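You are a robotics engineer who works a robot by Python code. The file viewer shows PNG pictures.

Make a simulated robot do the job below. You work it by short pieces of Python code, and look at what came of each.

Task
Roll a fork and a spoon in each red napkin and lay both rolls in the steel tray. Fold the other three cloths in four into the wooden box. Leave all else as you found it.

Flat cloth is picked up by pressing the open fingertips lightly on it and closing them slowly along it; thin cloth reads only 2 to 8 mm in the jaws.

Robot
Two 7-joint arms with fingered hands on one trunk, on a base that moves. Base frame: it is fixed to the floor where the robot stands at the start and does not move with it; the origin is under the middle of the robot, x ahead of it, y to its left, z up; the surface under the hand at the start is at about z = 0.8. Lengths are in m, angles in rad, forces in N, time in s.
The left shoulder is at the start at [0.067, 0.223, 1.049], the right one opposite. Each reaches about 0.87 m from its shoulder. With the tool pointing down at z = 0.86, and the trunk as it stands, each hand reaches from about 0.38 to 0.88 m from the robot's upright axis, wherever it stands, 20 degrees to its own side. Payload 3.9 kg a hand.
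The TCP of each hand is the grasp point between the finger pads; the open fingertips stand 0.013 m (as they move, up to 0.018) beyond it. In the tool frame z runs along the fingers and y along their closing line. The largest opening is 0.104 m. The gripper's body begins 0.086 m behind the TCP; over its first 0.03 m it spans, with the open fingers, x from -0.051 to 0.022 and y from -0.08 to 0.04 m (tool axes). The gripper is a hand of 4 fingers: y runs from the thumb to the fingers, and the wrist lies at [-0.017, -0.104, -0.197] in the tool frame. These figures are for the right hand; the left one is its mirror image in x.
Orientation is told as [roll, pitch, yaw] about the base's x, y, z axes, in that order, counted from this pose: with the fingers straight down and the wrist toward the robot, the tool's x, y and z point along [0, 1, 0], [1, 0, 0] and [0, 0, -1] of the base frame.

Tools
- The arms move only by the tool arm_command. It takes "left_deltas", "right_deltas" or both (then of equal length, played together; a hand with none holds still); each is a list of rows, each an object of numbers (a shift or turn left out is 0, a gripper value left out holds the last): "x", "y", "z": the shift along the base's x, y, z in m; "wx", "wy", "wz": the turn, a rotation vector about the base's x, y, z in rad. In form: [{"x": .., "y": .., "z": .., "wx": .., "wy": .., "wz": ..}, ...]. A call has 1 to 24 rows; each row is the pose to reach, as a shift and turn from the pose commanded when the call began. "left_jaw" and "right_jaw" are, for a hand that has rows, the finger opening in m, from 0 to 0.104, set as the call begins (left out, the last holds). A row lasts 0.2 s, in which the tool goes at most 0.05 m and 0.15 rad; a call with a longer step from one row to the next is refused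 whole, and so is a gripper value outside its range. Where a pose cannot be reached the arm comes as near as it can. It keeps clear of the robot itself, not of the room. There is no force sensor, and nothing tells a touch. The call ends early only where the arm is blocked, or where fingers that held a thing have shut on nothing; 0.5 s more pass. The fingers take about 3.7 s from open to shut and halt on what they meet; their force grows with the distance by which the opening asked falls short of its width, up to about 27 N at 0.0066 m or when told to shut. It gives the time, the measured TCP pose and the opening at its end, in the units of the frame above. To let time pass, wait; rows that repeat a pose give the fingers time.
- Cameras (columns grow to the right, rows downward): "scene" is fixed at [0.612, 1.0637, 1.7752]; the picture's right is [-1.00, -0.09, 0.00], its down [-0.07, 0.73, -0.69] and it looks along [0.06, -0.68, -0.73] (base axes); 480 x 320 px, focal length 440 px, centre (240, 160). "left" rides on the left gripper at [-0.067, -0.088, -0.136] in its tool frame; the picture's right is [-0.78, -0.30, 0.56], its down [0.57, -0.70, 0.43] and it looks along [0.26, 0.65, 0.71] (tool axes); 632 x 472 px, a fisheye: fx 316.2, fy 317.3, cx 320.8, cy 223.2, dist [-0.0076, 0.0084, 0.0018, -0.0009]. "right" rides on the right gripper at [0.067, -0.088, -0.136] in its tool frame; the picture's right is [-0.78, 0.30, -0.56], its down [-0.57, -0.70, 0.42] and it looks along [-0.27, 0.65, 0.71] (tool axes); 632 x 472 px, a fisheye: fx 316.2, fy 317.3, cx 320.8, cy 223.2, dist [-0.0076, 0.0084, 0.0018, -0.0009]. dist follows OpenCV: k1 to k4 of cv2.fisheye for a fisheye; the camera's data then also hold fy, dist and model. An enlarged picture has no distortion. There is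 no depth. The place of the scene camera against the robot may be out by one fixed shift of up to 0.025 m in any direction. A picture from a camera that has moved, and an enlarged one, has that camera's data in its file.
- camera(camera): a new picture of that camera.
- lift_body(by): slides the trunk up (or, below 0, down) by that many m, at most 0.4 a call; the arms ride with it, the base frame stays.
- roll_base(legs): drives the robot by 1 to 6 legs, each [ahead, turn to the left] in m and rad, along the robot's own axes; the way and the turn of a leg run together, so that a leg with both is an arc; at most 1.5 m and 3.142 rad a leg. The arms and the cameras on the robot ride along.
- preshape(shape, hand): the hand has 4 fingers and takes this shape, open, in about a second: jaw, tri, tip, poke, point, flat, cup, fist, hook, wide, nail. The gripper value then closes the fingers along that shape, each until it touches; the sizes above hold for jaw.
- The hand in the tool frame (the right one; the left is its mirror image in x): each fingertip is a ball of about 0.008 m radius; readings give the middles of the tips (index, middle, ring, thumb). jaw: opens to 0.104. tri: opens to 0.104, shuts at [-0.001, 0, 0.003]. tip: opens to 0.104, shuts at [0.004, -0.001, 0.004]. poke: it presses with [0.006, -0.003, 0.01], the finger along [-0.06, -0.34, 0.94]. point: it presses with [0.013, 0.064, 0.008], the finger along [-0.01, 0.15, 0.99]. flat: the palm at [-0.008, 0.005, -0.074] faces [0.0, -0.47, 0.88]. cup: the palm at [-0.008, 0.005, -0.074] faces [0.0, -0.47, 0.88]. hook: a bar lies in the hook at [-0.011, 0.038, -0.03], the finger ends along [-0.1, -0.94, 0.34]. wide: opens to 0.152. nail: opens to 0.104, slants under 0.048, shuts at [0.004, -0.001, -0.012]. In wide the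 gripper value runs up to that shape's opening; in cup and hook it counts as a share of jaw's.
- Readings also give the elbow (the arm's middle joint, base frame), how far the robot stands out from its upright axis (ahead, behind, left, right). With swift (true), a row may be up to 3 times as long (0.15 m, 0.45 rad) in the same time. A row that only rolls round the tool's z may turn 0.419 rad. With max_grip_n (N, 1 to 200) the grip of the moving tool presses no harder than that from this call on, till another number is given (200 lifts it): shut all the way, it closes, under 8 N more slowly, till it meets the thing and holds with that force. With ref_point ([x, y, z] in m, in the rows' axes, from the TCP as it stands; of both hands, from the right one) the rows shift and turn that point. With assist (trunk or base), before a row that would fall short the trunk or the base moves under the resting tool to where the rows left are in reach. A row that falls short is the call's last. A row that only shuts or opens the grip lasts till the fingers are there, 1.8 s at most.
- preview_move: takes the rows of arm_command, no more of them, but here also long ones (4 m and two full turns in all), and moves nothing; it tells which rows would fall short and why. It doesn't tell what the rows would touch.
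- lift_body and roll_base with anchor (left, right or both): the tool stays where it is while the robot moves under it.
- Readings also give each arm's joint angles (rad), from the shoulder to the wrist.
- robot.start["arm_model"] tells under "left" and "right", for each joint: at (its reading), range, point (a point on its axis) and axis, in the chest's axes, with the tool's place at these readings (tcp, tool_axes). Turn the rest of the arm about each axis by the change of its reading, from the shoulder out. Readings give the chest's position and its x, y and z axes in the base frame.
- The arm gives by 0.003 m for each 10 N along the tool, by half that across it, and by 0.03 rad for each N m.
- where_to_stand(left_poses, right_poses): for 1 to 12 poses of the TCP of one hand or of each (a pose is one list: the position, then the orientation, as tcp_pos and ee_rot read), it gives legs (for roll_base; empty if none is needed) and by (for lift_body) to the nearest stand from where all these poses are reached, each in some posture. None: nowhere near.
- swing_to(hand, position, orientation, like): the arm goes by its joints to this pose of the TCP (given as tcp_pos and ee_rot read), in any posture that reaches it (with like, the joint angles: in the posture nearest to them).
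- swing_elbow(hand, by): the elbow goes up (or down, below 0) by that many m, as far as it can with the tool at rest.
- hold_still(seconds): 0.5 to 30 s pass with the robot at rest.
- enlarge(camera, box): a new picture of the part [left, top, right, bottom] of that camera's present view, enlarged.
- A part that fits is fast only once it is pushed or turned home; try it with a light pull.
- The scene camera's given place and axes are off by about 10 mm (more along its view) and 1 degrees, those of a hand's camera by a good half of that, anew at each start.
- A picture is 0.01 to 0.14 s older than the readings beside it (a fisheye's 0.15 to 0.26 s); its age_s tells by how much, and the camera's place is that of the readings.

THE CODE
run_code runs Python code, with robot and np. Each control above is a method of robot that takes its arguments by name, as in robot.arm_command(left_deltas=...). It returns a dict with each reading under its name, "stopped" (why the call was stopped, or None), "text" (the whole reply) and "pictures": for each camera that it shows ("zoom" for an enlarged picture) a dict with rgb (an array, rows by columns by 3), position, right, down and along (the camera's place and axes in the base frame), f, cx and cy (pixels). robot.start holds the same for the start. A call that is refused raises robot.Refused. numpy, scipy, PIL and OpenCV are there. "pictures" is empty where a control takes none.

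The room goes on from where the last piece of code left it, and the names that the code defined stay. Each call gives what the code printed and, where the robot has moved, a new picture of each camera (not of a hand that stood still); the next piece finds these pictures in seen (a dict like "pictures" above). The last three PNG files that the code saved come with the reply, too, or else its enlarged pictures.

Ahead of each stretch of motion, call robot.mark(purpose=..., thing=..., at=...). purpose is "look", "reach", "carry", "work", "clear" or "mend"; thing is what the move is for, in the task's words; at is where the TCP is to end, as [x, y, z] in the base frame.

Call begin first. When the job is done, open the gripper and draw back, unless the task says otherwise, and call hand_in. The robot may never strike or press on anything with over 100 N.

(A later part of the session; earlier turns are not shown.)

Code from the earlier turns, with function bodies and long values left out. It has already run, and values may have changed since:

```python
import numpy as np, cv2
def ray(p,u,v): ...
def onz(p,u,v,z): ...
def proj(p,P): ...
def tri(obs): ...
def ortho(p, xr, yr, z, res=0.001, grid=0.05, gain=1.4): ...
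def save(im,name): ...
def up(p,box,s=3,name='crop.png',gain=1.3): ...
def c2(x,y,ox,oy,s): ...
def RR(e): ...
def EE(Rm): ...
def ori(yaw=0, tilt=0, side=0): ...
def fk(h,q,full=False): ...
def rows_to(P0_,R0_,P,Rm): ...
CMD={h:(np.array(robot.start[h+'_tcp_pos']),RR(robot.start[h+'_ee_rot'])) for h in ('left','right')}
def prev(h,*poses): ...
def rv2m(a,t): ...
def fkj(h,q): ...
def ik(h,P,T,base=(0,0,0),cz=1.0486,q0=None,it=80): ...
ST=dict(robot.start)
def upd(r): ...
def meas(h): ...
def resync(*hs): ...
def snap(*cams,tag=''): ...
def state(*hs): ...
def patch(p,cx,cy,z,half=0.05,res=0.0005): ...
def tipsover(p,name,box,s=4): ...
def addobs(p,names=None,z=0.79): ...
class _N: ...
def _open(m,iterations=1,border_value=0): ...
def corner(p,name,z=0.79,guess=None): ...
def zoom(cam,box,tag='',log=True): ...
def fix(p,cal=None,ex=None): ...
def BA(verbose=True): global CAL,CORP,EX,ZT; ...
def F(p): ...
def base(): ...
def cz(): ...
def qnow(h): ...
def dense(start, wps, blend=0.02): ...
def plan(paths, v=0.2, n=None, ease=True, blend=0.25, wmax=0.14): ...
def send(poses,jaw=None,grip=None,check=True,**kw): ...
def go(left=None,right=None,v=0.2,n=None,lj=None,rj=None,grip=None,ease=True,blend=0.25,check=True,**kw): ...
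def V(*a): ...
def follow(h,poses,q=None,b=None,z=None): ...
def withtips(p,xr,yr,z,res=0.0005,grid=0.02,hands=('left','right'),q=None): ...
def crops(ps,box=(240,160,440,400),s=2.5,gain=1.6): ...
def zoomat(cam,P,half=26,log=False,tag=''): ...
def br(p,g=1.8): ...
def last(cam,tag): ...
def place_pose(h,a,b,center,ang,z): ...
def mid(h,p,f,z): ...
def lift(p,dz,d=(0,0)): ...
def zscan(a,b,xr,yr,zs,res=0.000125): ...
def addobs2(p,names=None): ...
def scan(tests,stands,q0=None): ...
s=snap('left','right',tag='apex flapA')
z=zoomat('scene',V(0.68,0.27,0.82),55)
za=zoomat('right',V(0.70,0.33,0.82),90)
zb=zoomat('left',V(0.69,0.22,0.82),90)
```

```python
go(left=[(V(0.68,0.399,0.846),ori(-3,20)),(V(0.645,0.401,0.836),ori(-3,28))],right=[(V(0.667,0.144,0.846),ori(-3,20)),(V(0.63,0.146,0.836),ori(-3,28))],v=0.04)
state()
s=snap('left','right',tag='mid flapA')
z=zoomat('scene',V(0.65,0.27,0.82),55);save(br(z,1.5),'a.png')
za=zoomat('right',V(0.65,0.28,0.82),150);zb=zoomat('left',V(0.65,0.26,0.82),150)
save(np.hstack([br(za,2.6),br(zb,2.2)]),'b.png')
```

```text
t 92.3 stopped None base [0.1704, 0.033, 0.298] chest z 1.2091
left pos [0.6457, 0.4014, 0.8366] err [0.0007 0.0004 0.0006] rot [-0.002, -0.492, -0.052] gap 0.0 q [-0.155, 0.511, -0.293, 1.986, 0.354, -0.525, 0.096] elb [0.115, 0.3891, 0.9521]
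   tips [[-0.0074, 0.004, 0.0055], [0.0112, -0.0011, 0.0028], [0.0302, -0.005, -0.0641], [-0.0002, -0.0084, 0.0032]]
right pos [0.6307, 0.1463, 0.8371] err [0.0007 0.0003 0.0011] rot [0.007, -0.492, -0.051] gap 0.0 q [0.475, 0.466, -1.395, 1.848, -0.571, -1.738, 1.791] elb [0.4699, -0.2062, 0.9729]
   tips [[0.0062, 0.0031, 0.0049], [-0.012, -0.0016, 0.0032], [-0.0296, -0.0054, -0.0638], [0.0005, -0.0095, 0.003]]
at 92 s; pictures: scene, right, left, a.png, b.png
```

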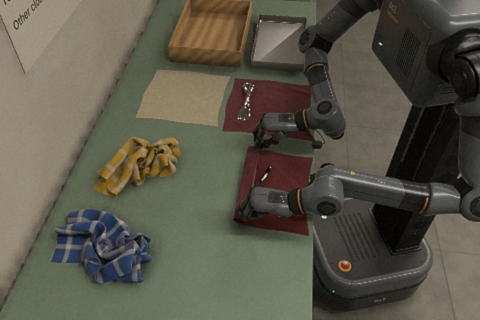

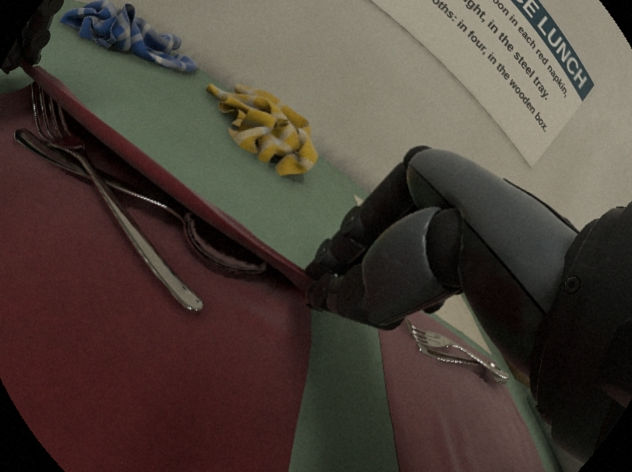

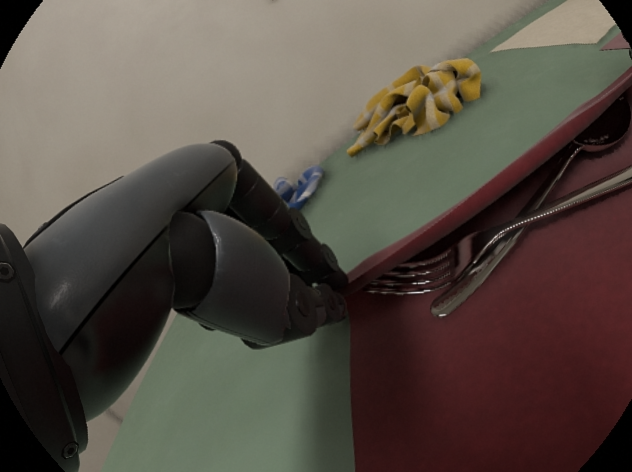

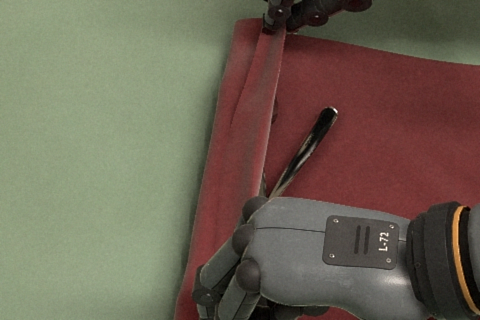

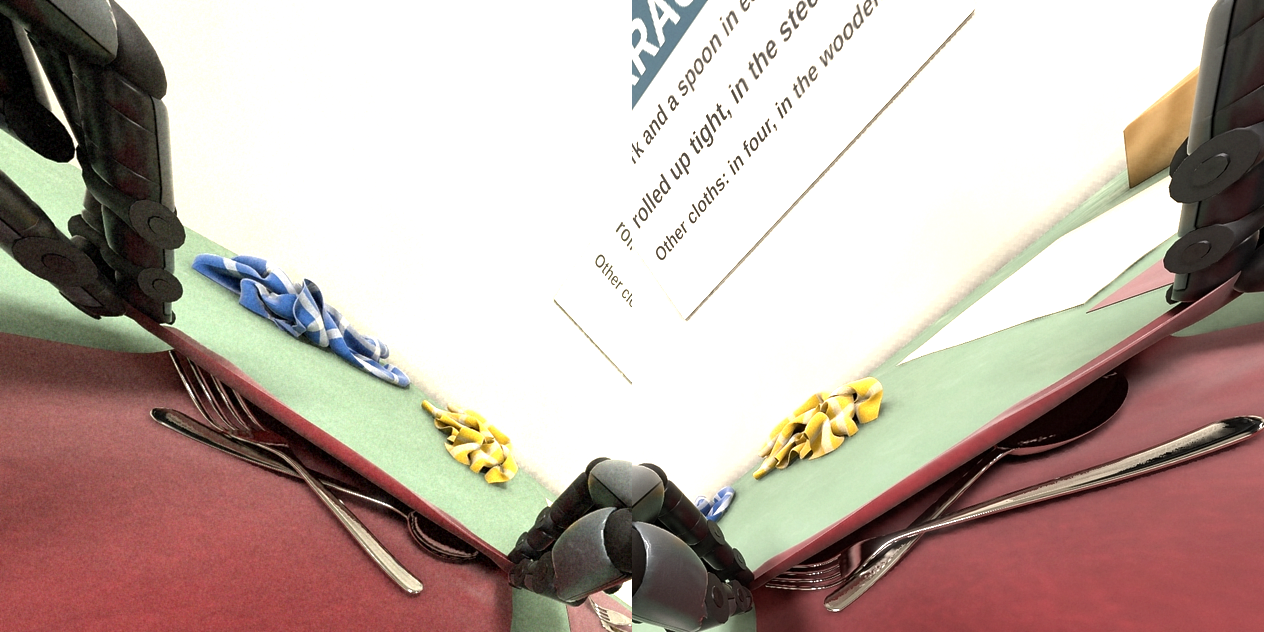

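```python
save(np.vstack([withtips(s['left'],(0.54,0.72),(0.10,0.46),0.805,q=fix(s['left']),res=0.0005),withtips(s['right'],(0.54,0.72),(0.10,0.46),0.805,q=fix(s['right']),res=0.0005),withtips(z,(0.54,0.72),(0.10,0.46),0.805,q=fix(z),res=0.0005)]),'a.png')
```

```text
at 92 s; pictures: a.png
```

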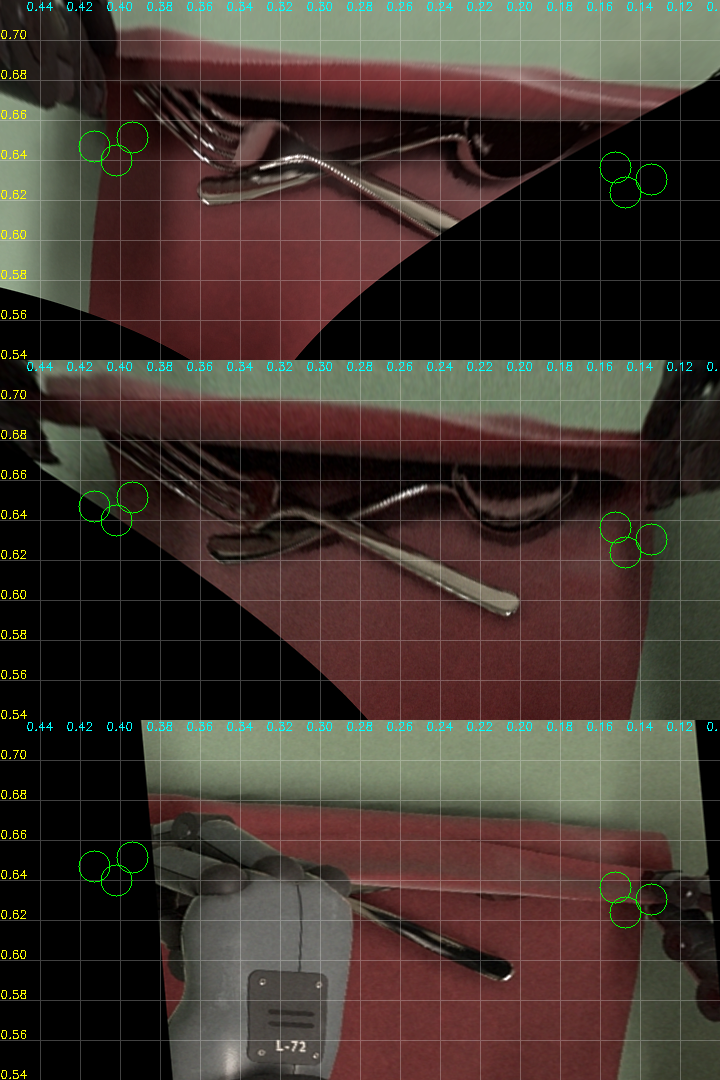

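```python
go(left=[(V(0.627,0.402,0.83),ori(-3,30)),(V(0.617,0.402,0.819),ori(-3,30))],right=[(V(0.617,0.146,0.83),ori(-3,30)),(V(0.609,0.146,0.819),ori(-3,30))],v=0.04)
s=snap('left','right',tag='laid flapA')
robot.mark(purpose='clear',thing='left red napkin',at=[0.60,0.42,0.86])
go(left=CMD['left'],right=CMD['right'],n=1,lj=0.018,rj=0.018)
go(left=[(V(0.603,0.42,0.825),ori(-3,25)),(V(0.60,0.415,0.865),ori(-3,10))],right=[(V(0.595,0.128,0.825),ori(-3,25)),(V(0.595,0.14,0.865),ori(-3,10))],v=[0.06,0.1])
state()
s=snap('left','right',tag='after flapA')
z=zoomat('scene',V(0.62,0.27,0.82),60);save(br(z,1.5),'a.png')
save(np.vstack([withtips(s['left'],(0.54,0.72),(0.10,0.46),0.81,q=fix(s['left']),res=0.0005),withtips(s['right'],(0.54,0.72),(0.10,0.46),0.81,q=fix(s['right']),res=0.0005)]),'b.png')
```

```text
t 97.3 stopped None base [0.1704, 0.033, 0.298] chest z 1.2093
left pos [0.6001, 0.4151, 0.865] err [0.0001 0.0001 0.    ] rot [0.0, -0.176, -0.052] gap 0.0196 q [-0.099, 0.721, -0.264, 2.162, 0.499, -0.963, 0.232] elb [0.1178, 0.444, 0.9861]
   tips [[-0.0075, 0.0157, 0.0043], [0.0103, 0.0171, 0.0034], [0.0304, -0.0072, -0.0539], [0.0002, -0.0181, 0.0034]]
right pos [0.5947, 0.1398, 0.8663] err [-0.0003 -0.0002  0.0013] rot [0.005, -0.174, -0.052] gap 0.0186 q [0.429, 0.459, -1.239, 2.082, -0.283, -1.847, 1.62] elb [0.4618, -0.2088, 0.968]
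   tips [[0.0079, 0.0168, 0.0037], [-0.0109, 0.0178, 0.0043], [-0.03, -0.0075, -0.0539], [-0.0007, -0.0184, 0.0028]]
at 97 s; pictures: scene, right, left, a.png, b.png
```

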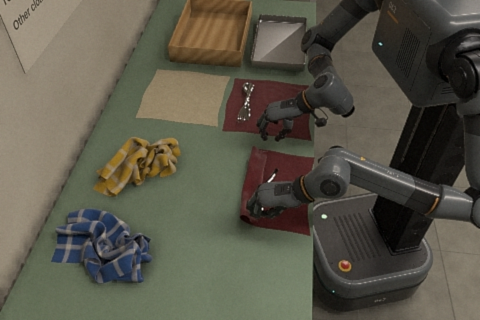

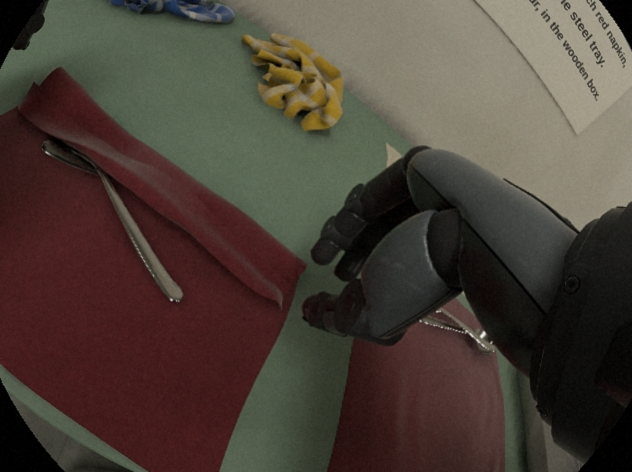

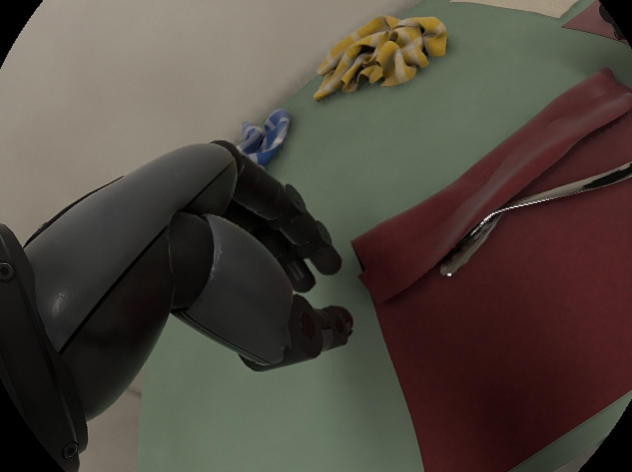

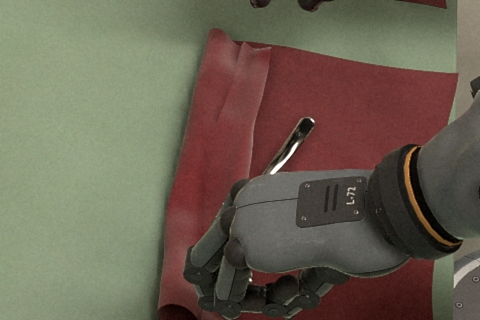

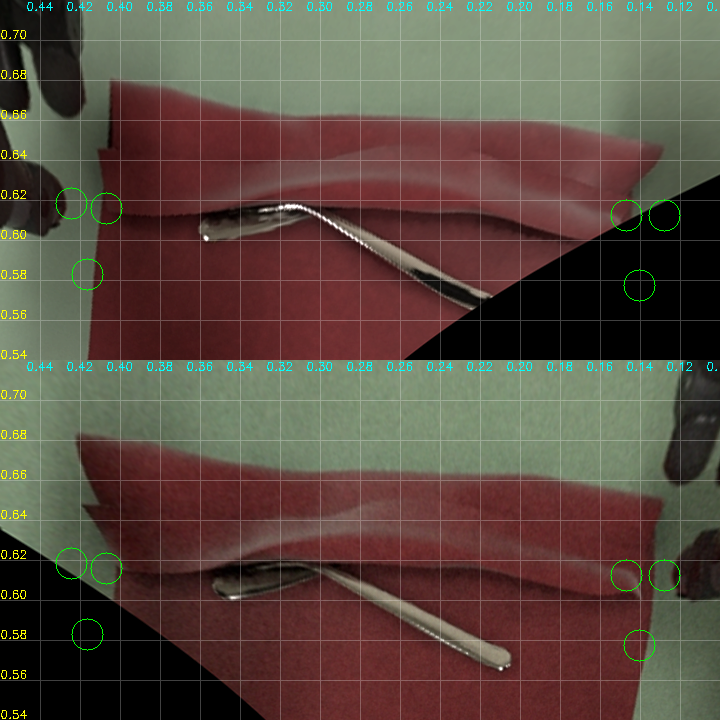

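```python
robot.mark(purpose='mend',thing="fork's handle back under the flap",at=[0.634,0.236,0.815])
go(right=[(V(0.615,0.225,0.862),ori(-3,3)),(V(0.618,0.236,0.84),ori(-3,0))],left=[(V(0.53,0.42,0.865),ori(-5,0)),(V(0.505,0.414,0.84),ori(-5,0))],rj=0.088,lj=0.03,n=12)
state()
s=snap('left','right',tag='pre push')
save(np.hstack([withtips(s['right'],(0.54,0.72),(0.16,0.40),0.805,q=fix(s['right']),res=0.0005),withtips(s['left'],(0.42,0.60),(0.26,0.46),ZT,q=fix(s['left']),res=0.0005)]),'b.png')
```

```text
t 100.1 stopped None base [0.1704, 0.033, 0.298] chest z 1.2089
left pos [0.5052, 0.4137, 0.8404] err [ 0.0002 -0.0003  0.0004] rot [-0.005, 0.0, -0.089] gap 0.0304 q [-0.332, 0.833, -0.185, 2.325, 0.595, -1.045, 0.188] elb [0.053, 0.4481, 1.015]
   tips [[-0.0082, 0.0222, 0.0042], [0.0107, 0.0227, 0.0038], [0.0304, -0.0072, -0.0539], [0.0006, -0.0239, 0.003]]
right pos [0.6184, 0.2363, 0.8413] err [0.0004 0.0003 0.0013] rot [0.0, -0.003, -0.056] gap 0.0894 q [0.581, 0.171, -1.141, 1.698, -0.061, -1.773, 1.587] elb [0.4739, -0.114, 0.9729]
   tips [[0.0114, 0.0515, 0.004], [-0.0108, 0.0518, 0.0041], [-0.03, -0.0075, -0.0539], [-0.0006, -0.0529, 0.0034]]
at 100 s; pictures: scene, right, left, b.png
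```

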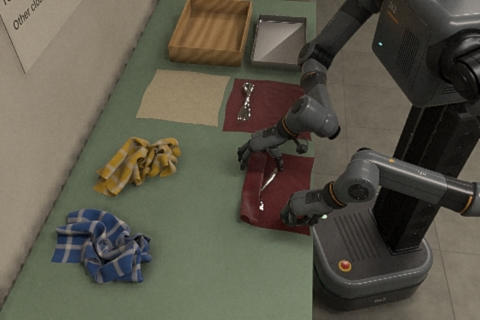

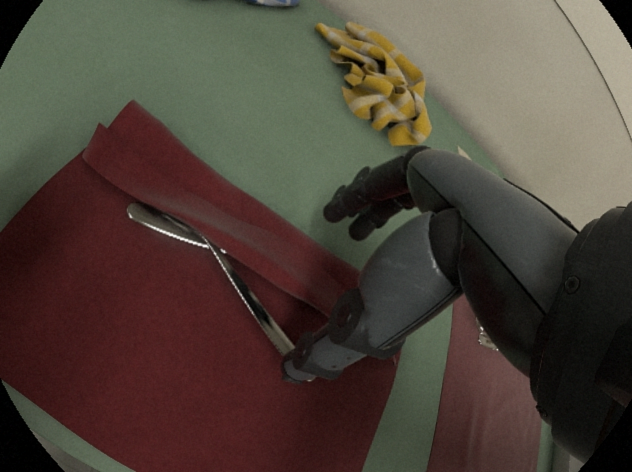

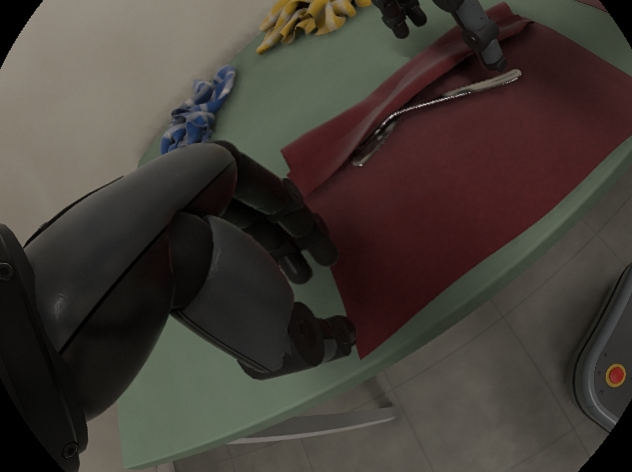

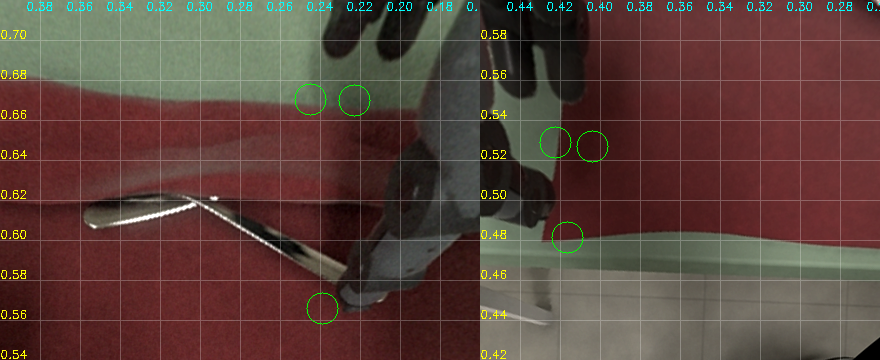

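```python
go(right=(V(0.620,0.238,0.815),ori(-3)),v=0.05)
state('right')
go(right=(V(0.633,0.238,0.815),ori(-3)),n=10,ease=False,rj=0.036,grip=10)
state('right')
s=snap('left','right',tag='pushed')
zb=zoomat('left',V(0.63,0.27,0.81),110);save(br(zb,2.0),'a.png')
```

```text
t 101.4 stopped None base [0.1704, 0.033, 0.298] chest z 1.2089
right pos [0.6203, 0.2378, 0.8156] err [ 0.0003 -0.0002  0.0006] rot [0.0, -0.003, -0.056] gap 0.0894 q [0.564, 0.166, -1.162, 1.635, -0.077, -1.709, 1.611] elb [0.4691, -0.115, 0.97]
   tips [[0.0114, 0.0515, 0.004], [-0.0108, 0.0518, 0.0041], [-0.03, -0.0075, -0.0539], [-0.0006, -0.0529, 0.0034]]
t 103.8 stopped None base [0.1704, 0.033, 0.298] chest z 1.2089
right pos [0.6336, 0.2386, 0.816] err [0.0006 0.0006 0.001 ] rot [0.0, -0.003, -0.056] gap 0.0278 q [0.579, 0.168, -1.141, 1.609, -0.061, -1.686, 1.593] elb [0.473, -0.1129, 0.9732]
   tips [[0.008, 0.0182, 0.0019], [-0.0112, 0.0169, 0.0028], [-0.0298, -0.0057, -0.0582], [-0.0007, -0.0236, 0.0023]]
at 104 s; pictures: scene, right, a.png
```

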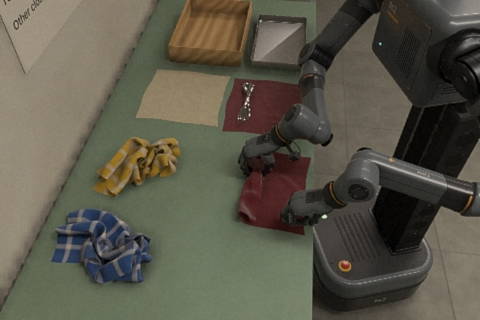

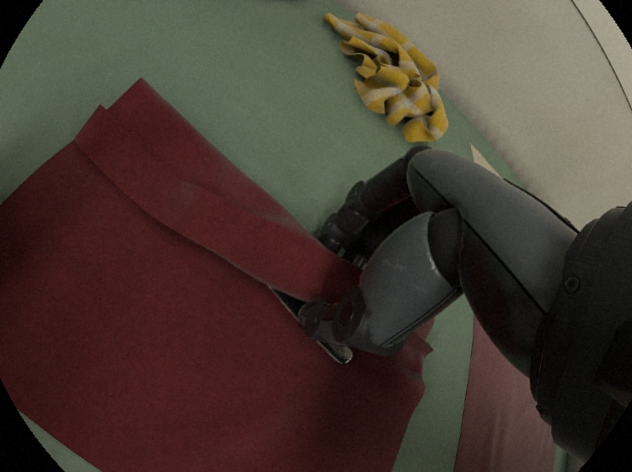

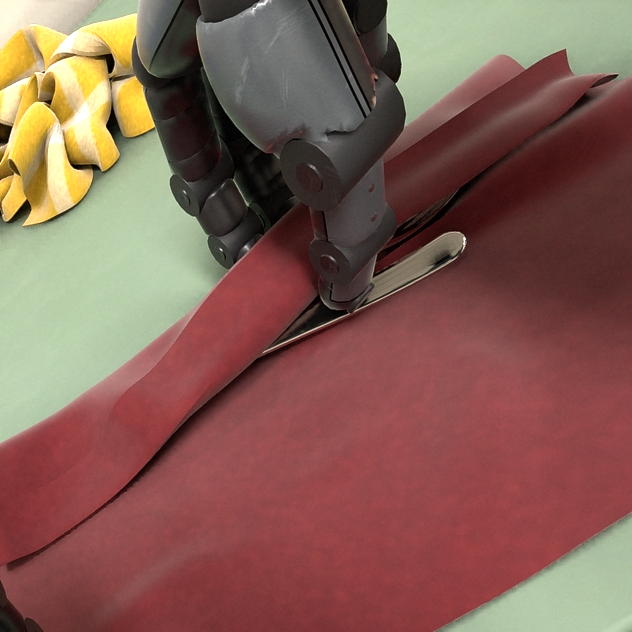

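```python
save(np.vstack([withtips(s['right'],(0.46,0.72),(0.10,0.46),0.803,q=fix(s['right']),res=0.0005),withtips(s['left'],(0.46,0.72),(0.10,0.46),0.803,q=fix(s['left']),res=0.0005)]),'b.png')
z=zoomat('scene',V(0.6,0.27,0.82),60);save(br(z,1.5),'a.png')
```

```text
at 104 s; pictures: b.png, a.png
```

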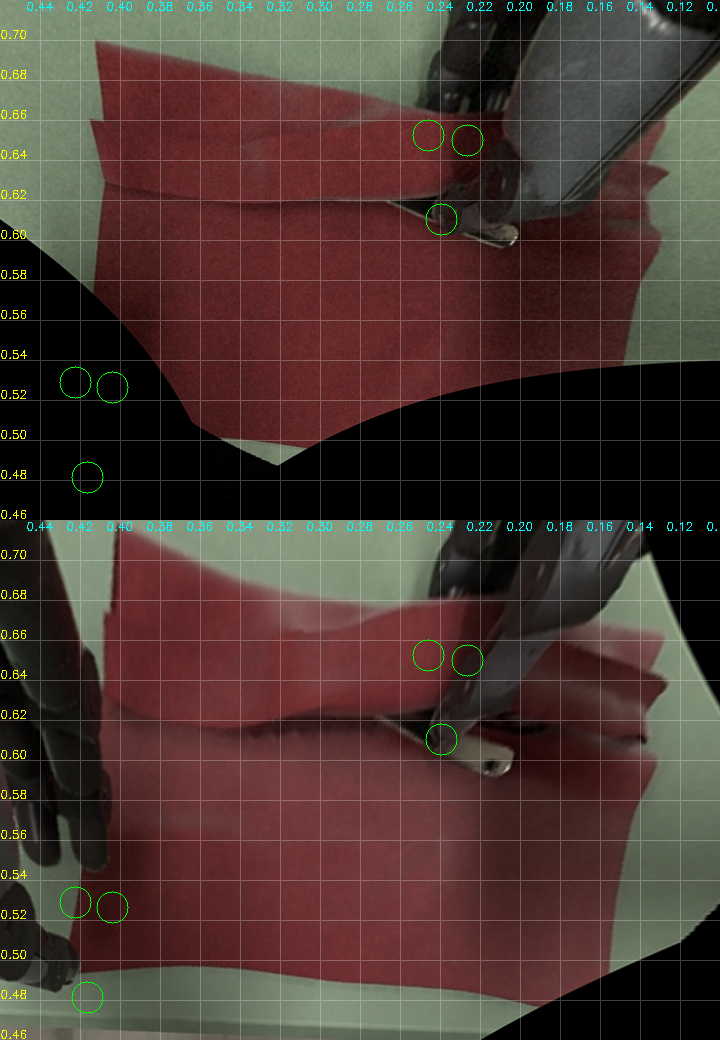

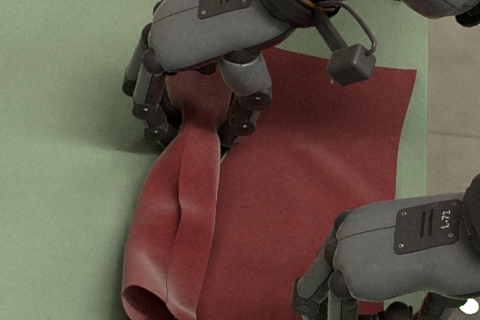

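```python
robot.mark(purpose='reach',thing='near corners of the left red napkin',at=[0.495,0.17,0.81])
go(right=[(V(0.635,0.238,0.821),ori(-3)),(V(0.635,0.238,0.826),ori(-3))],n=3,rj=0.05)
go(right=[(V(0.63,0.235,0.86),ori(-3)),(V(0.53,0.18,0.865),ori(-4)),(V(0.497,0.17,0.84),ori(-5))],left=[(V(0.51,0.412,0.84),ori(-5))]*2+[(V(0.518,0.408,0.838),ori(-5))],v=[0.1,0.15,0.1])
go(right=CMD['right'],rj=0.03,n=1) if False else None
state()
s=snap('left','right',tag='pre nearA')
save(np.vstack([withtips(s['right'],(0.45,0.72),(0.10,0.46),ZT,q=fix(s['right']),res=0.0005),withtips(s['left'],(0.45,0.72),(0.10,0.46),ZT,q=fix(s['left']),res=0.0005)]),'b.png')
z=zoomat('scene',V(0.6,0.27,0.82),60);save(br(z,1.5),'a.png')
```

```text
t 107.2 stopped None base [0.1704, 0.033, 0.298] chest z 1.2086
left pos [0.5185, 0.4084, 0.8384] err [0.0005 0.0004 0.0004] rot [-0.004, 0.002, -0.091] gap 0.0304 q [-0.278, 0.817, -0.225, 2.297, 0.574, -1.061, 0.206] elb [0.067, 0.4488, 1.0078]
   tips [[-0.0082, 0.0222, 0.0042], [0.0107, 0.0227, 0.0038], [0.0304, -0.0072, -0.0539], [0.0006, -0.0239, 0.003]]
right pos [0.4973, 0.1699, 0.8409] err [ 0.0003 -0.0001  0.0009] rot [0.005, -0.007, -0.089] gap 0.0482 q [0.356, 0.279, -1.353, 2.056, -0.26, -1.988, 1.721] elb [0.425, -0.17, 0.943]
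   tips [[0.0104, 0.0321, 0.0041], [-0.0108, 0.0328, 0.0038], [-0.03, -0.0078, -0.0537], [0.0001, -0.0335, 0.0032]]
at 107 s; pictures: scene, right, left, b.png, a.png
```

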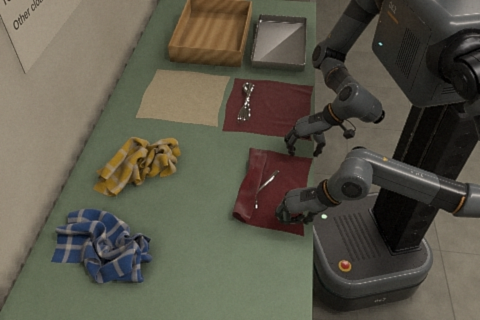

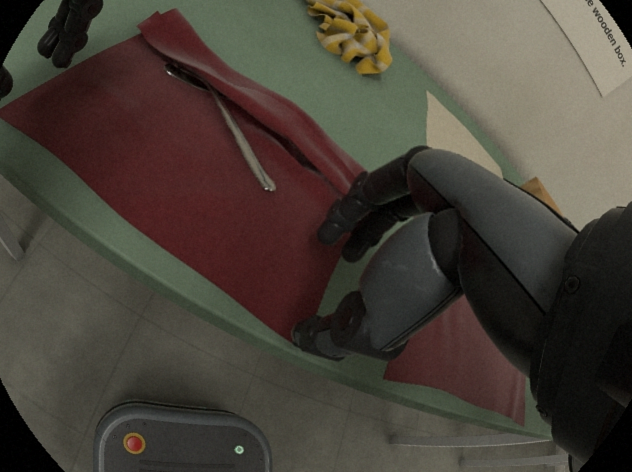

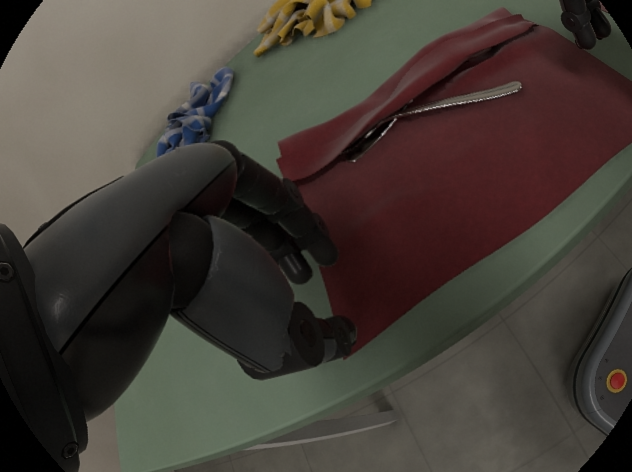

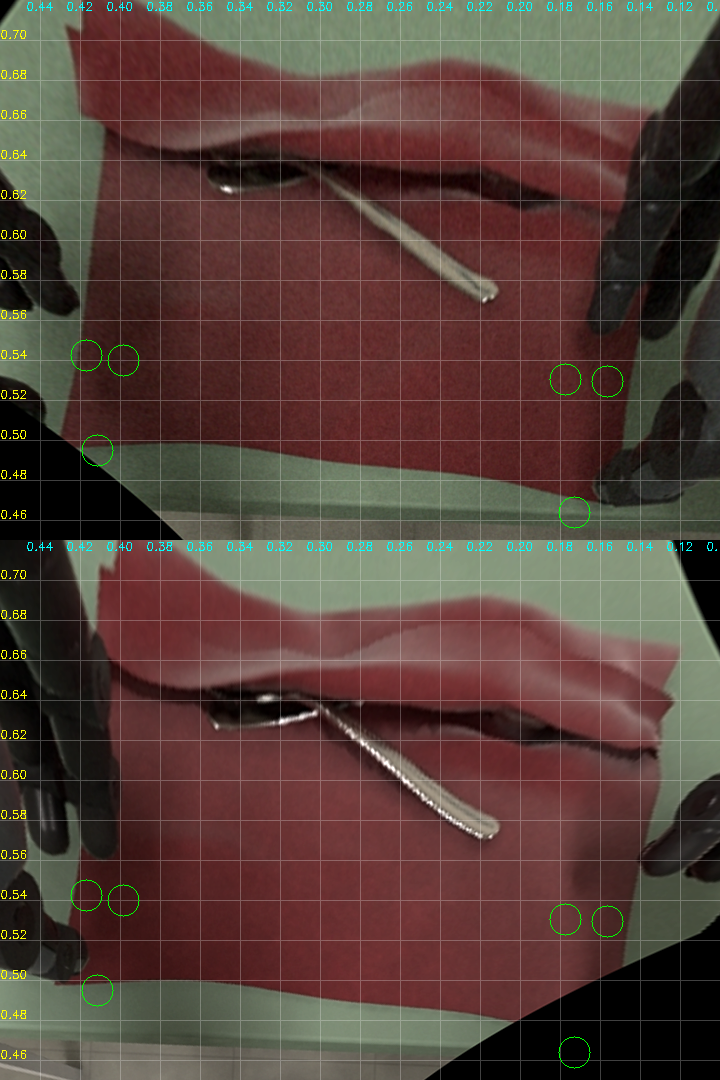

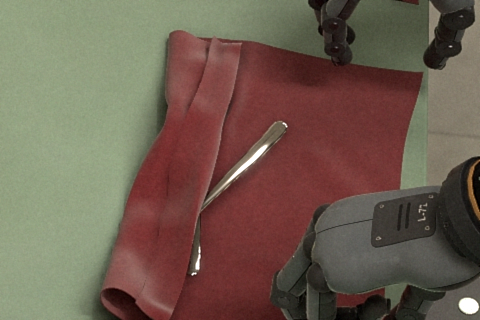

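```python
def pv(left=None,right=None,**kw):
    paths={h:w for h,w in(('left',left),('right',right)) if w is not None}
    PL=plan(paths,**kw);N=len(next(iter(PL.values())));idx=sorted(set(np.linspace(0,N-1,min(N,24)).round().astype(int)))
    t=robot.preview_move(**{h+'_deltas':[rows_to(*CMD[h],*PL[h][i]) for i in idx] for h in PL})['text']
    print(N,'\n'.join(l for l in t.split('\n') if 'fingertips' not in l))
for yw in (-5,8):
  pv(left=[(V(0.524,0.410,0.807),ori(-5)),(V(0.64,0.402,0.93),ori(-5)),(V(0.74,0.395,0.84),ori(-5,-15))],
   right=[(V(0.497,0.163,0.809),ori(yw)),(V(0.62,0.153,0.935),ori(yw)),(V(0.725,0.145,0.84),ori(yw,-15))],v=0.1)
```

```text
19 every row is in reach
19 every row is in reach
at 107 s; pictures: scene
```

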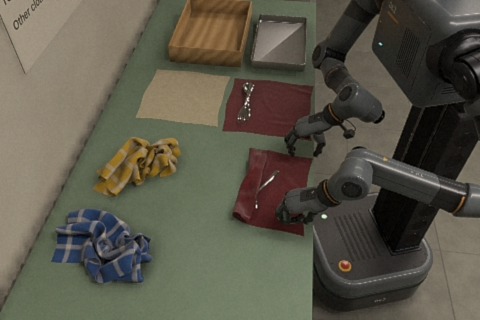

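```python
def press(target=0.0025,tol=0.0009,hands=('left','right'),maxit=3):
    for it in range(maxit):
        mv={}
        for h in hands:
            e=meas(h)[0][2]-CMD[h][0][2]
            if abs(e-target)>tol:
                dz=e-target if e>0.0011 else -0.0025
                mv[h]=(CMD[h][0]+V(0,0,dz),CMD[h][1])
        if not mv: break
        go(n=1,**mv)
    print('press',{h:(round(meas(h)[0][2],4),round(meas(h)[0][2]-CMD[h][0][2],4)) for h in hands})
def pinch(keep,grip=12,extra=0.0):
    # keep: {hand:+1 (fingers stay) or -1 (thumb stays) or 0}
    mv={};g=0
    for h,k in keep.items():
        gap=ST[h+'_finger_gap'];g=max(g,gap);y=CMD[h][1][:,1].copy();y[2]=0;y/=np.linalg.norm(y)
        mv[h]=(CMD[h][0]+k*y*(gap/2-0.001),CMD[h][1])
    go(n=int(np.ceil(g/0.028/0.2))+1,ease=False,lj=0 if 'left' in keep else None,rj=0 if 'right' in keep else None,grip=grip,**mv)
    for h in keep:
        tp=np.array(ST[h+'_fingertips']);print(h,'index-thumb',round(tp[0,1]-tp[3,1],4),'middle-thumb',round(tp[1,1]-tp[3,1],4),'gap',ST[h+'_finger_gap'],'pos',ST[h+'_tcp_pos'])
go(left=(V(0.524,0.411,0.807),ori(-5)),right=(V(0.497,0.164,0.809),ori(-3)),v=0.04,rj=0.03)
press()
s=snap('left','right',tag='press nearA')
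pinch({'left':1,'right':1})
s2=snap('left','right',tag='closed nearA')
save(np.vstack([crops([s['left'],s['right']]),crops([s2['left'],s2['right']])]),'a.png')
```

```text
press {'left': (np.float64(0.8098), np.float64(0.0028)), 'right': (np.float64(0.8117), np.float64(0.0027))}
left index-thumb 0.0131 middle-thumb 0.011 gap 0.0 pos [0.538, 0.4097, 0.8113]
right index-thumb 0.0087 middle-thumb 0.008 gap 0.0 pos [0.5103, 0.1638, 0.8127]
at 111 s; pictures: scene, right, left, a.png
```

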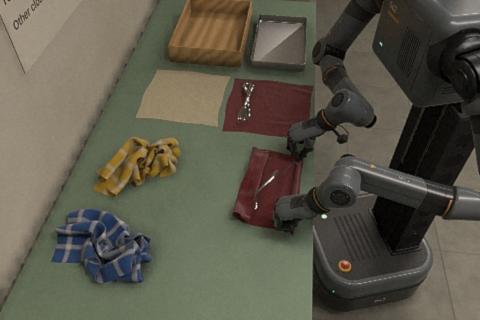

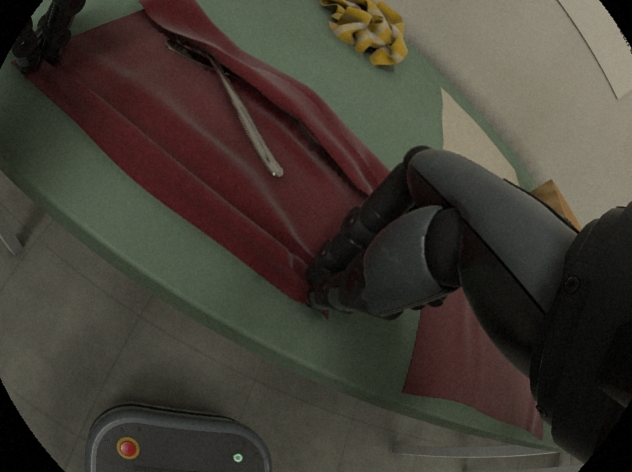

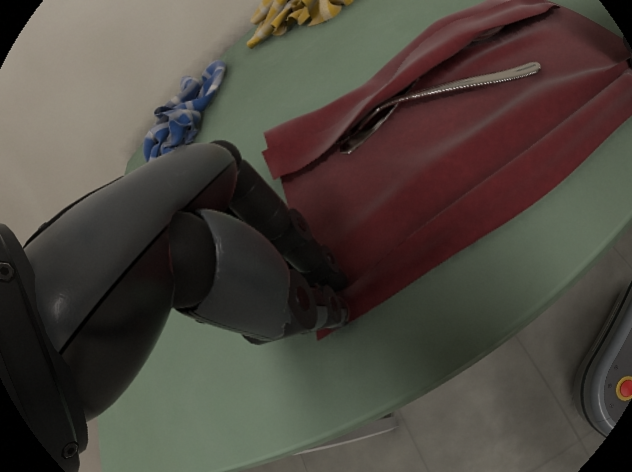

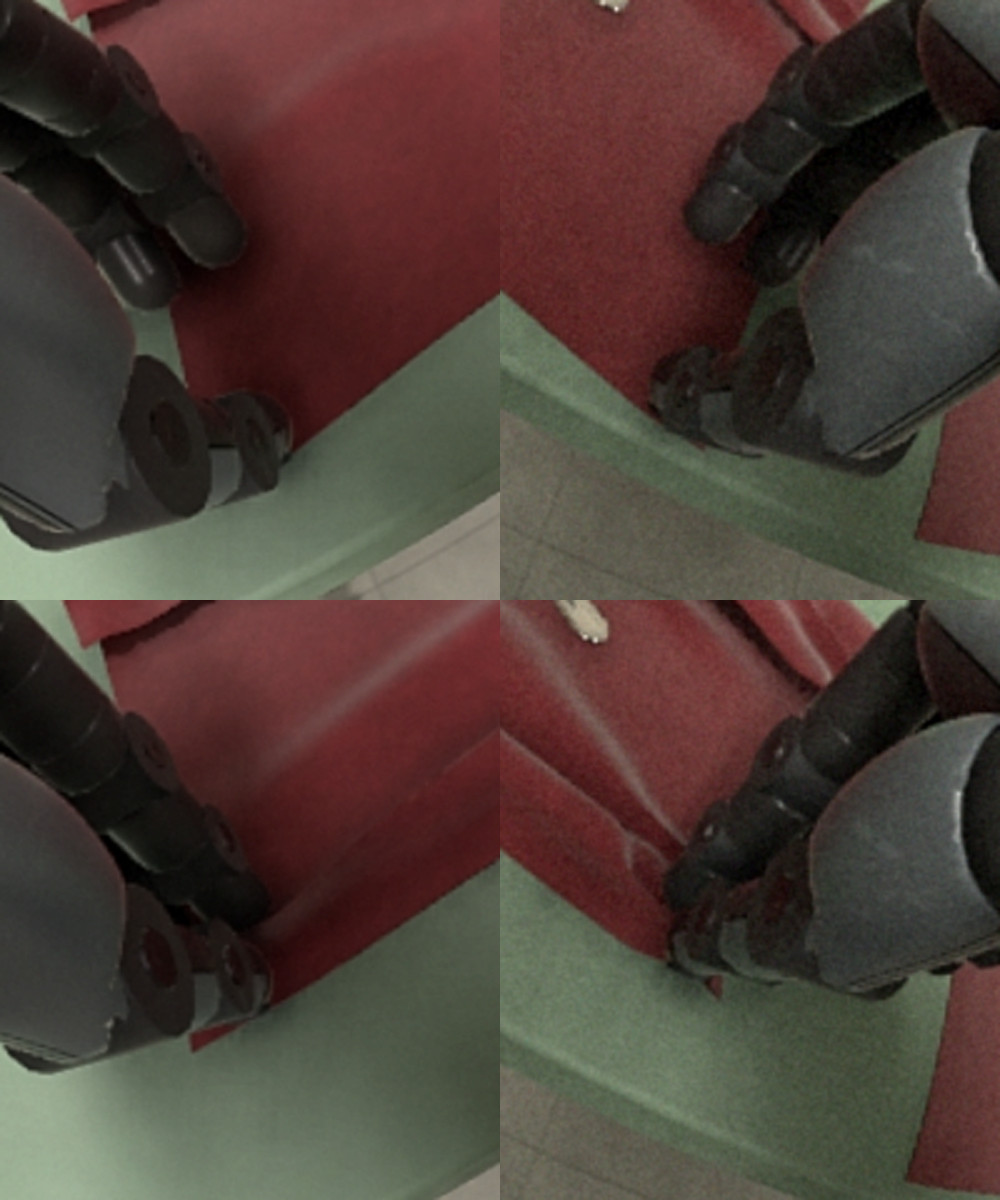

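```python
robot.mark(purpose='work',thing='left red napkin: wrap the long side over the bundle',at=[0.735,0.395,0.84])
go(left=(V(0.556,0.408,0.845),ori(-5)),right=(V(0.529,0.161,0.847),ori(-3)),v=0.05,lj=0,rj=0,grip=20)
state()
s=snap('left','right',tag='lift nearA')
z=zoomat('scene',V(0.6,0.27,0.82),60);save(br(z,1.5),'a.png')
```

```text
t 112.5 stopped None base [0.1704, 0.033, 0.298] chest z 1.2085
left pos [0.5563, 0.4079, 0.846] err [ 0.0003 -0.0001  0.001 ] rot [-0.005, 0.002, -0.091] gap 0.0 q [-0.127, 0.792, -0.274, 2.215, 0.586, -1.11, 0.227] elb [0.1071, 0.456, 0.999]
   tips [[-0.0083, 0.0038, 0.0039], [0.011, -0.0011, 0.0031], [0.0294, -0.0037, -0.0641], [0.0011, -0.0094, 0.0038]]
right pos [0.5292, 0.1618, 0.8475] err [0.0002 0.0008 0.0005] rot [0.005, -0.004, -0.057] gap 0.0 q [0.38, 0.34, -1.283, 2.082, -0.206, -1.934, 1.656] elb [0.4391, -0.184, 0.9507]
   tips [[0.007, 0.0047, 0.0036], [-0.0111, 0.0032, 0.0033], [-0.0299, -0.0074, -0.0597], [-0.0012, -0.005, 0.003]]
at 113 s; pictures: scene, right, left, a.png
```

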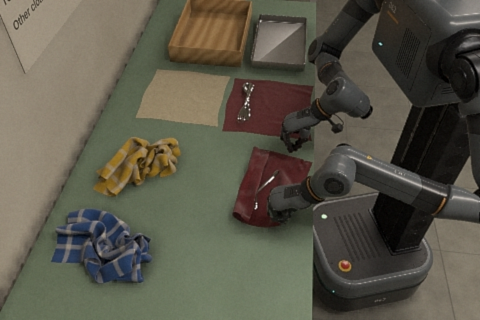

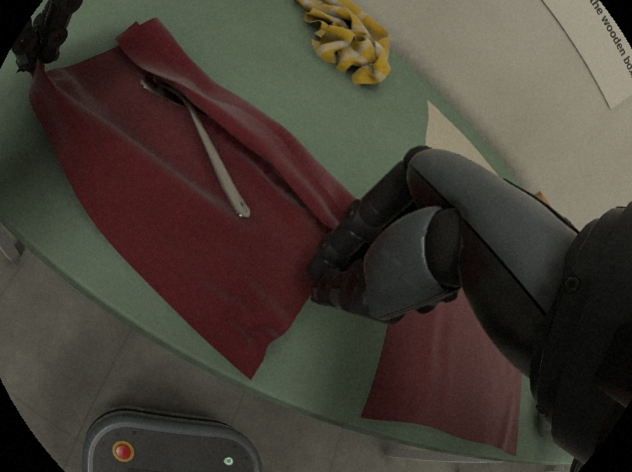

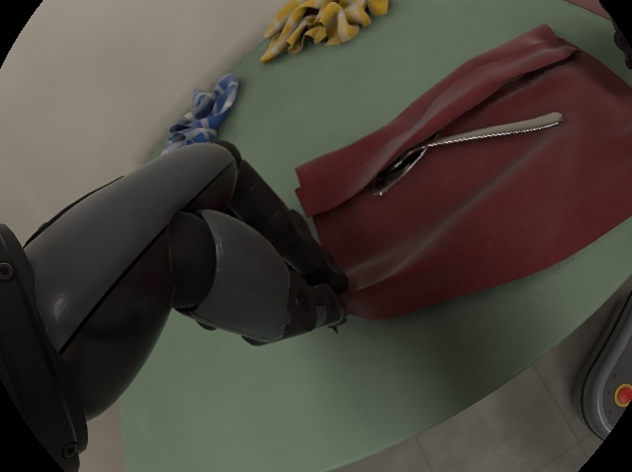

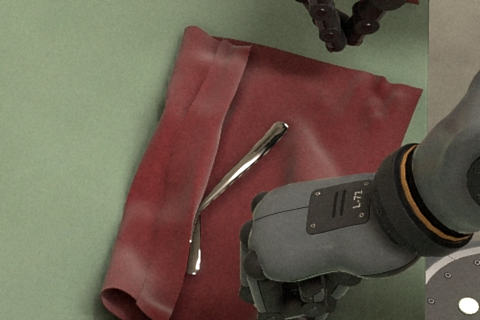

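```python
robot.mark(purpose='mend',thing='near right corner of the left napkin: pinch again',at=[0.505,0.17,0.81])
print(onz(fix(s['right']),252,379,ZT),onz(fix(s['right']),200,325,ZT),onz(fix(s['right']),290,320,ZT))
go(right=[(V(0.508,0.168,0.83),ori(-3)),(V(0.504,0.169,0.809),ori(-3))],v=0.04,rj=0.04)
press(hands=('right',))
state('right')
s=snap('right',tag='press nearA2')
save(withtips(s['right'],(0.45,0.60),(0.10,0.26),ZT,q=fix(s['right']),res=0.0004),'a.png')
```

```text
[0.4696 0.1668 0.7976] [0.4864 0.2096 0.7976] [0.518  0.1552 0.7976]
press {'right': (np.float64(0.8121), np.float64(0.0031))}
t 114.9 stopped None base [0.1704, 0.033, 0.298] chest z 1.2087
right pos [0.5049, 0.1688, 0.8121] err [ 0.0009 -0.0002  0.0031] rot [0.007, -0.005, -0.06] gap 0.0394 q [0.339, 0.316, -1.36, 2.002, -0.265, -1.88, 1.724] elb [0.4228, -0.1821, 0.944]
   tips [[0.0095, 0.028, 0.0039], [-0.0108, 0.027, 0.0039], [-0.0299, -0.0069, -0.0541], [0.0003, -0.0291, 0.0027]]
at 115 s; pictures: scene, right, a.png
```

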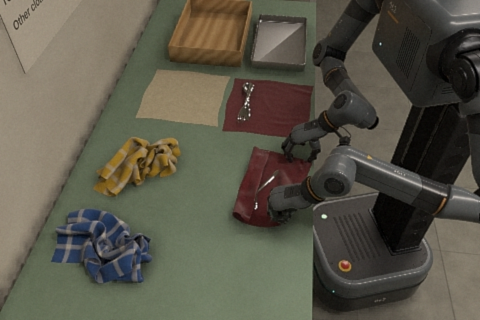

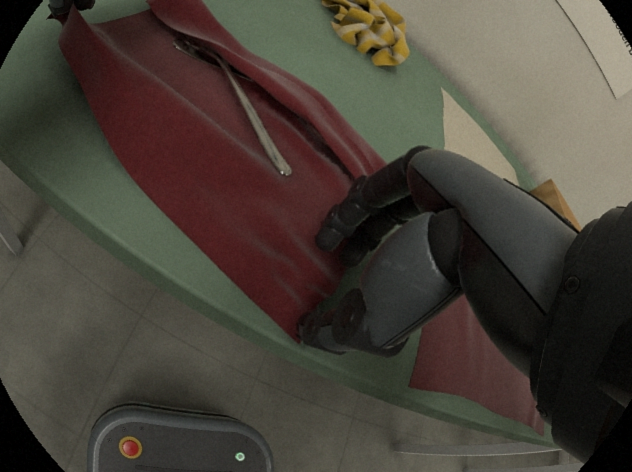

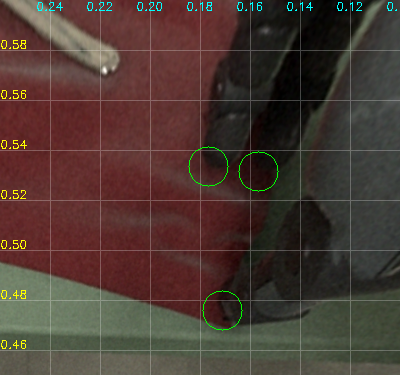

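```python
go(right=[(V(0.505,0.171,0.817),ori(-5)),(V(0.509,0.181,0.817),ori(-8)),(V(0.509,0.181,0.8092),ori(-8))],n=4,ease=False,blend=0)
press(hands=('right',))
pinch({'right':1},grip=12)
s=snap('right','left',tag='closed nearA2')
save(crops([s['right']],s=4),'a.png')
save(br(zoomat('left',meas('right')[0],45),2.2),'b.png')
```

```text
press {'right': (np.float64(0.8119), np.float64(0.0027))}
right index-thumb 0.0141 middle-thumb 0.0125 gap 0.0 pos [0.5284, 0.1793, 0.8129]
at 118 s; pictures: scene, right, a.png, b.png
```

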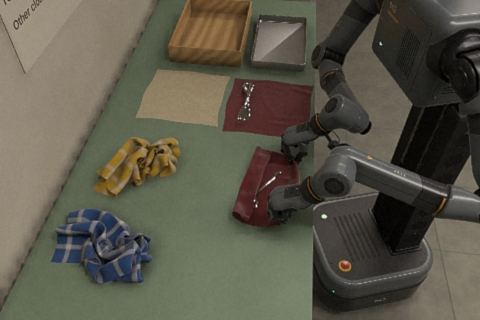

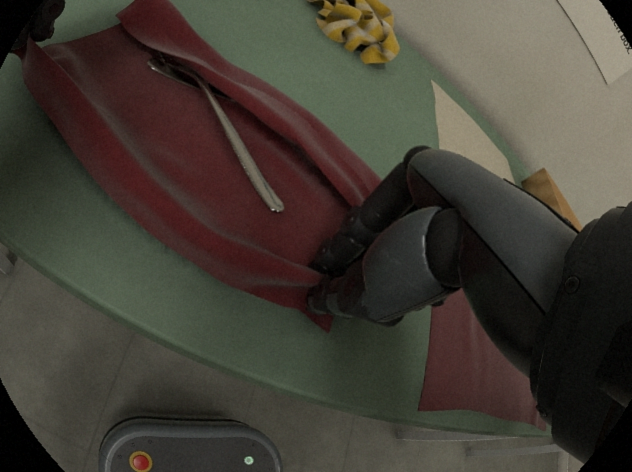

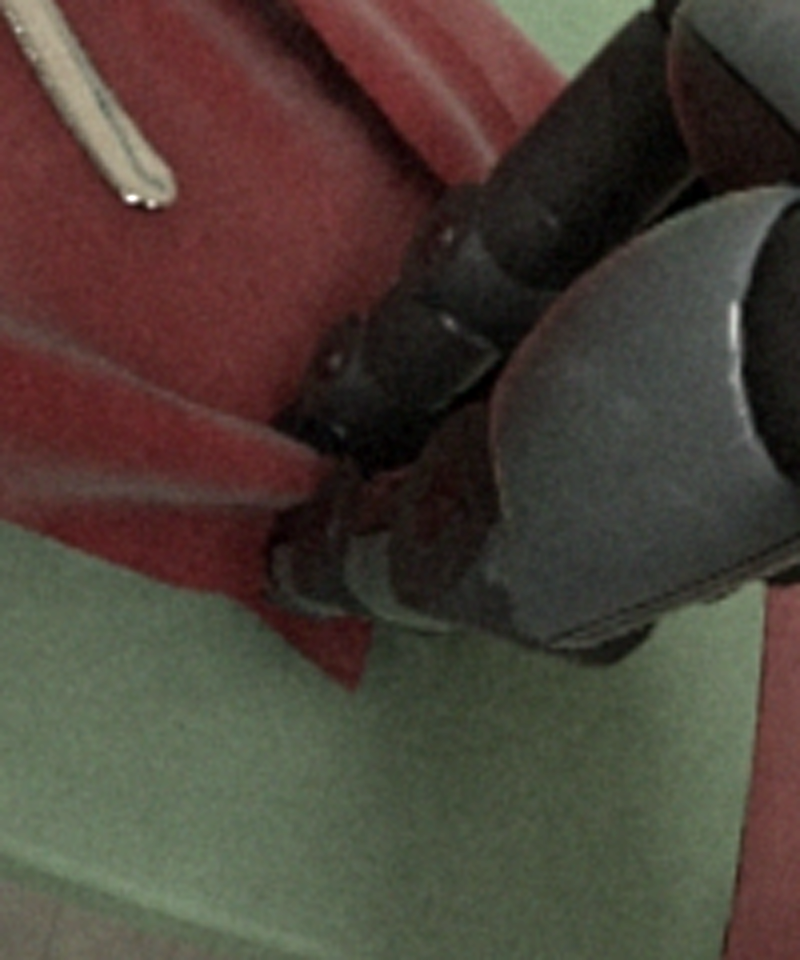

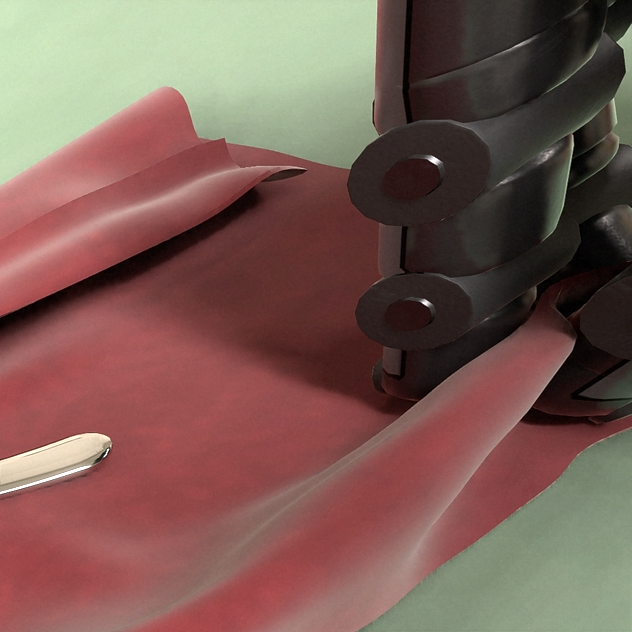

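```python
robot.mark(purpose='work',thing='left red napkin: wrap the long side over the bundle',at=[0.735,0.395,0.84])
go(left=[(V(0.56,0.407,0.848),ori(-5)),(V(0.598,0.405,0.878),ori(-5))],right=[(V(0.545,0.168,0.845),ori(-6)),(V(0.587,0.162,0.88),ori(-5))],v=0.05,rj=0,lj=0,grip=20)
state()
s=snap('left','right',tag='lift nearA2')
z=zoomat('scene',V(0.62,0.27,0.83),60);save(br(z,1.5),'a.png')
```

```text
t 121.1 stopped None base [0.1704, 0.033, 0.298] chest z 1.2083
left pos [0.5981, 0.405, 0.8784] err [0.0001 0.     0.0004] rot [-0.005, 0.002, -0.091] gap 0.0 q [0.049, 0.78, -0.302, 2.159, 0.632, -1.206, 0.262] elb [0.1551, 0.4668, 0.998]
   tips [[-0.0083, 0.0038, 0.0039], [0.011, -0.0011, 0.0031], [0.0294, -0.0037, -0.0641], [0.0011, -0.0094, 0.0038]]
right pos [0.5873, 0.1632, 0.8806] err [0.0003 0.0012 0.0006] rot [0.002, 0.0, -0.087] gap 0.0 q [0.457, 0.333, -1.121, 2.054, -0.106, -1.944, 1.562] elb [0.4619, -0.1719, 0.9622]
   tips [[0.007, 0.003, 0.0039], [-0.0113, 0.0014, 0.0053], [-0.0304, -0.0047, -0.0647], [0.0007, -0.0097, 0.0038]]
at 121 s; pictures: scene, right, left, a.png
```

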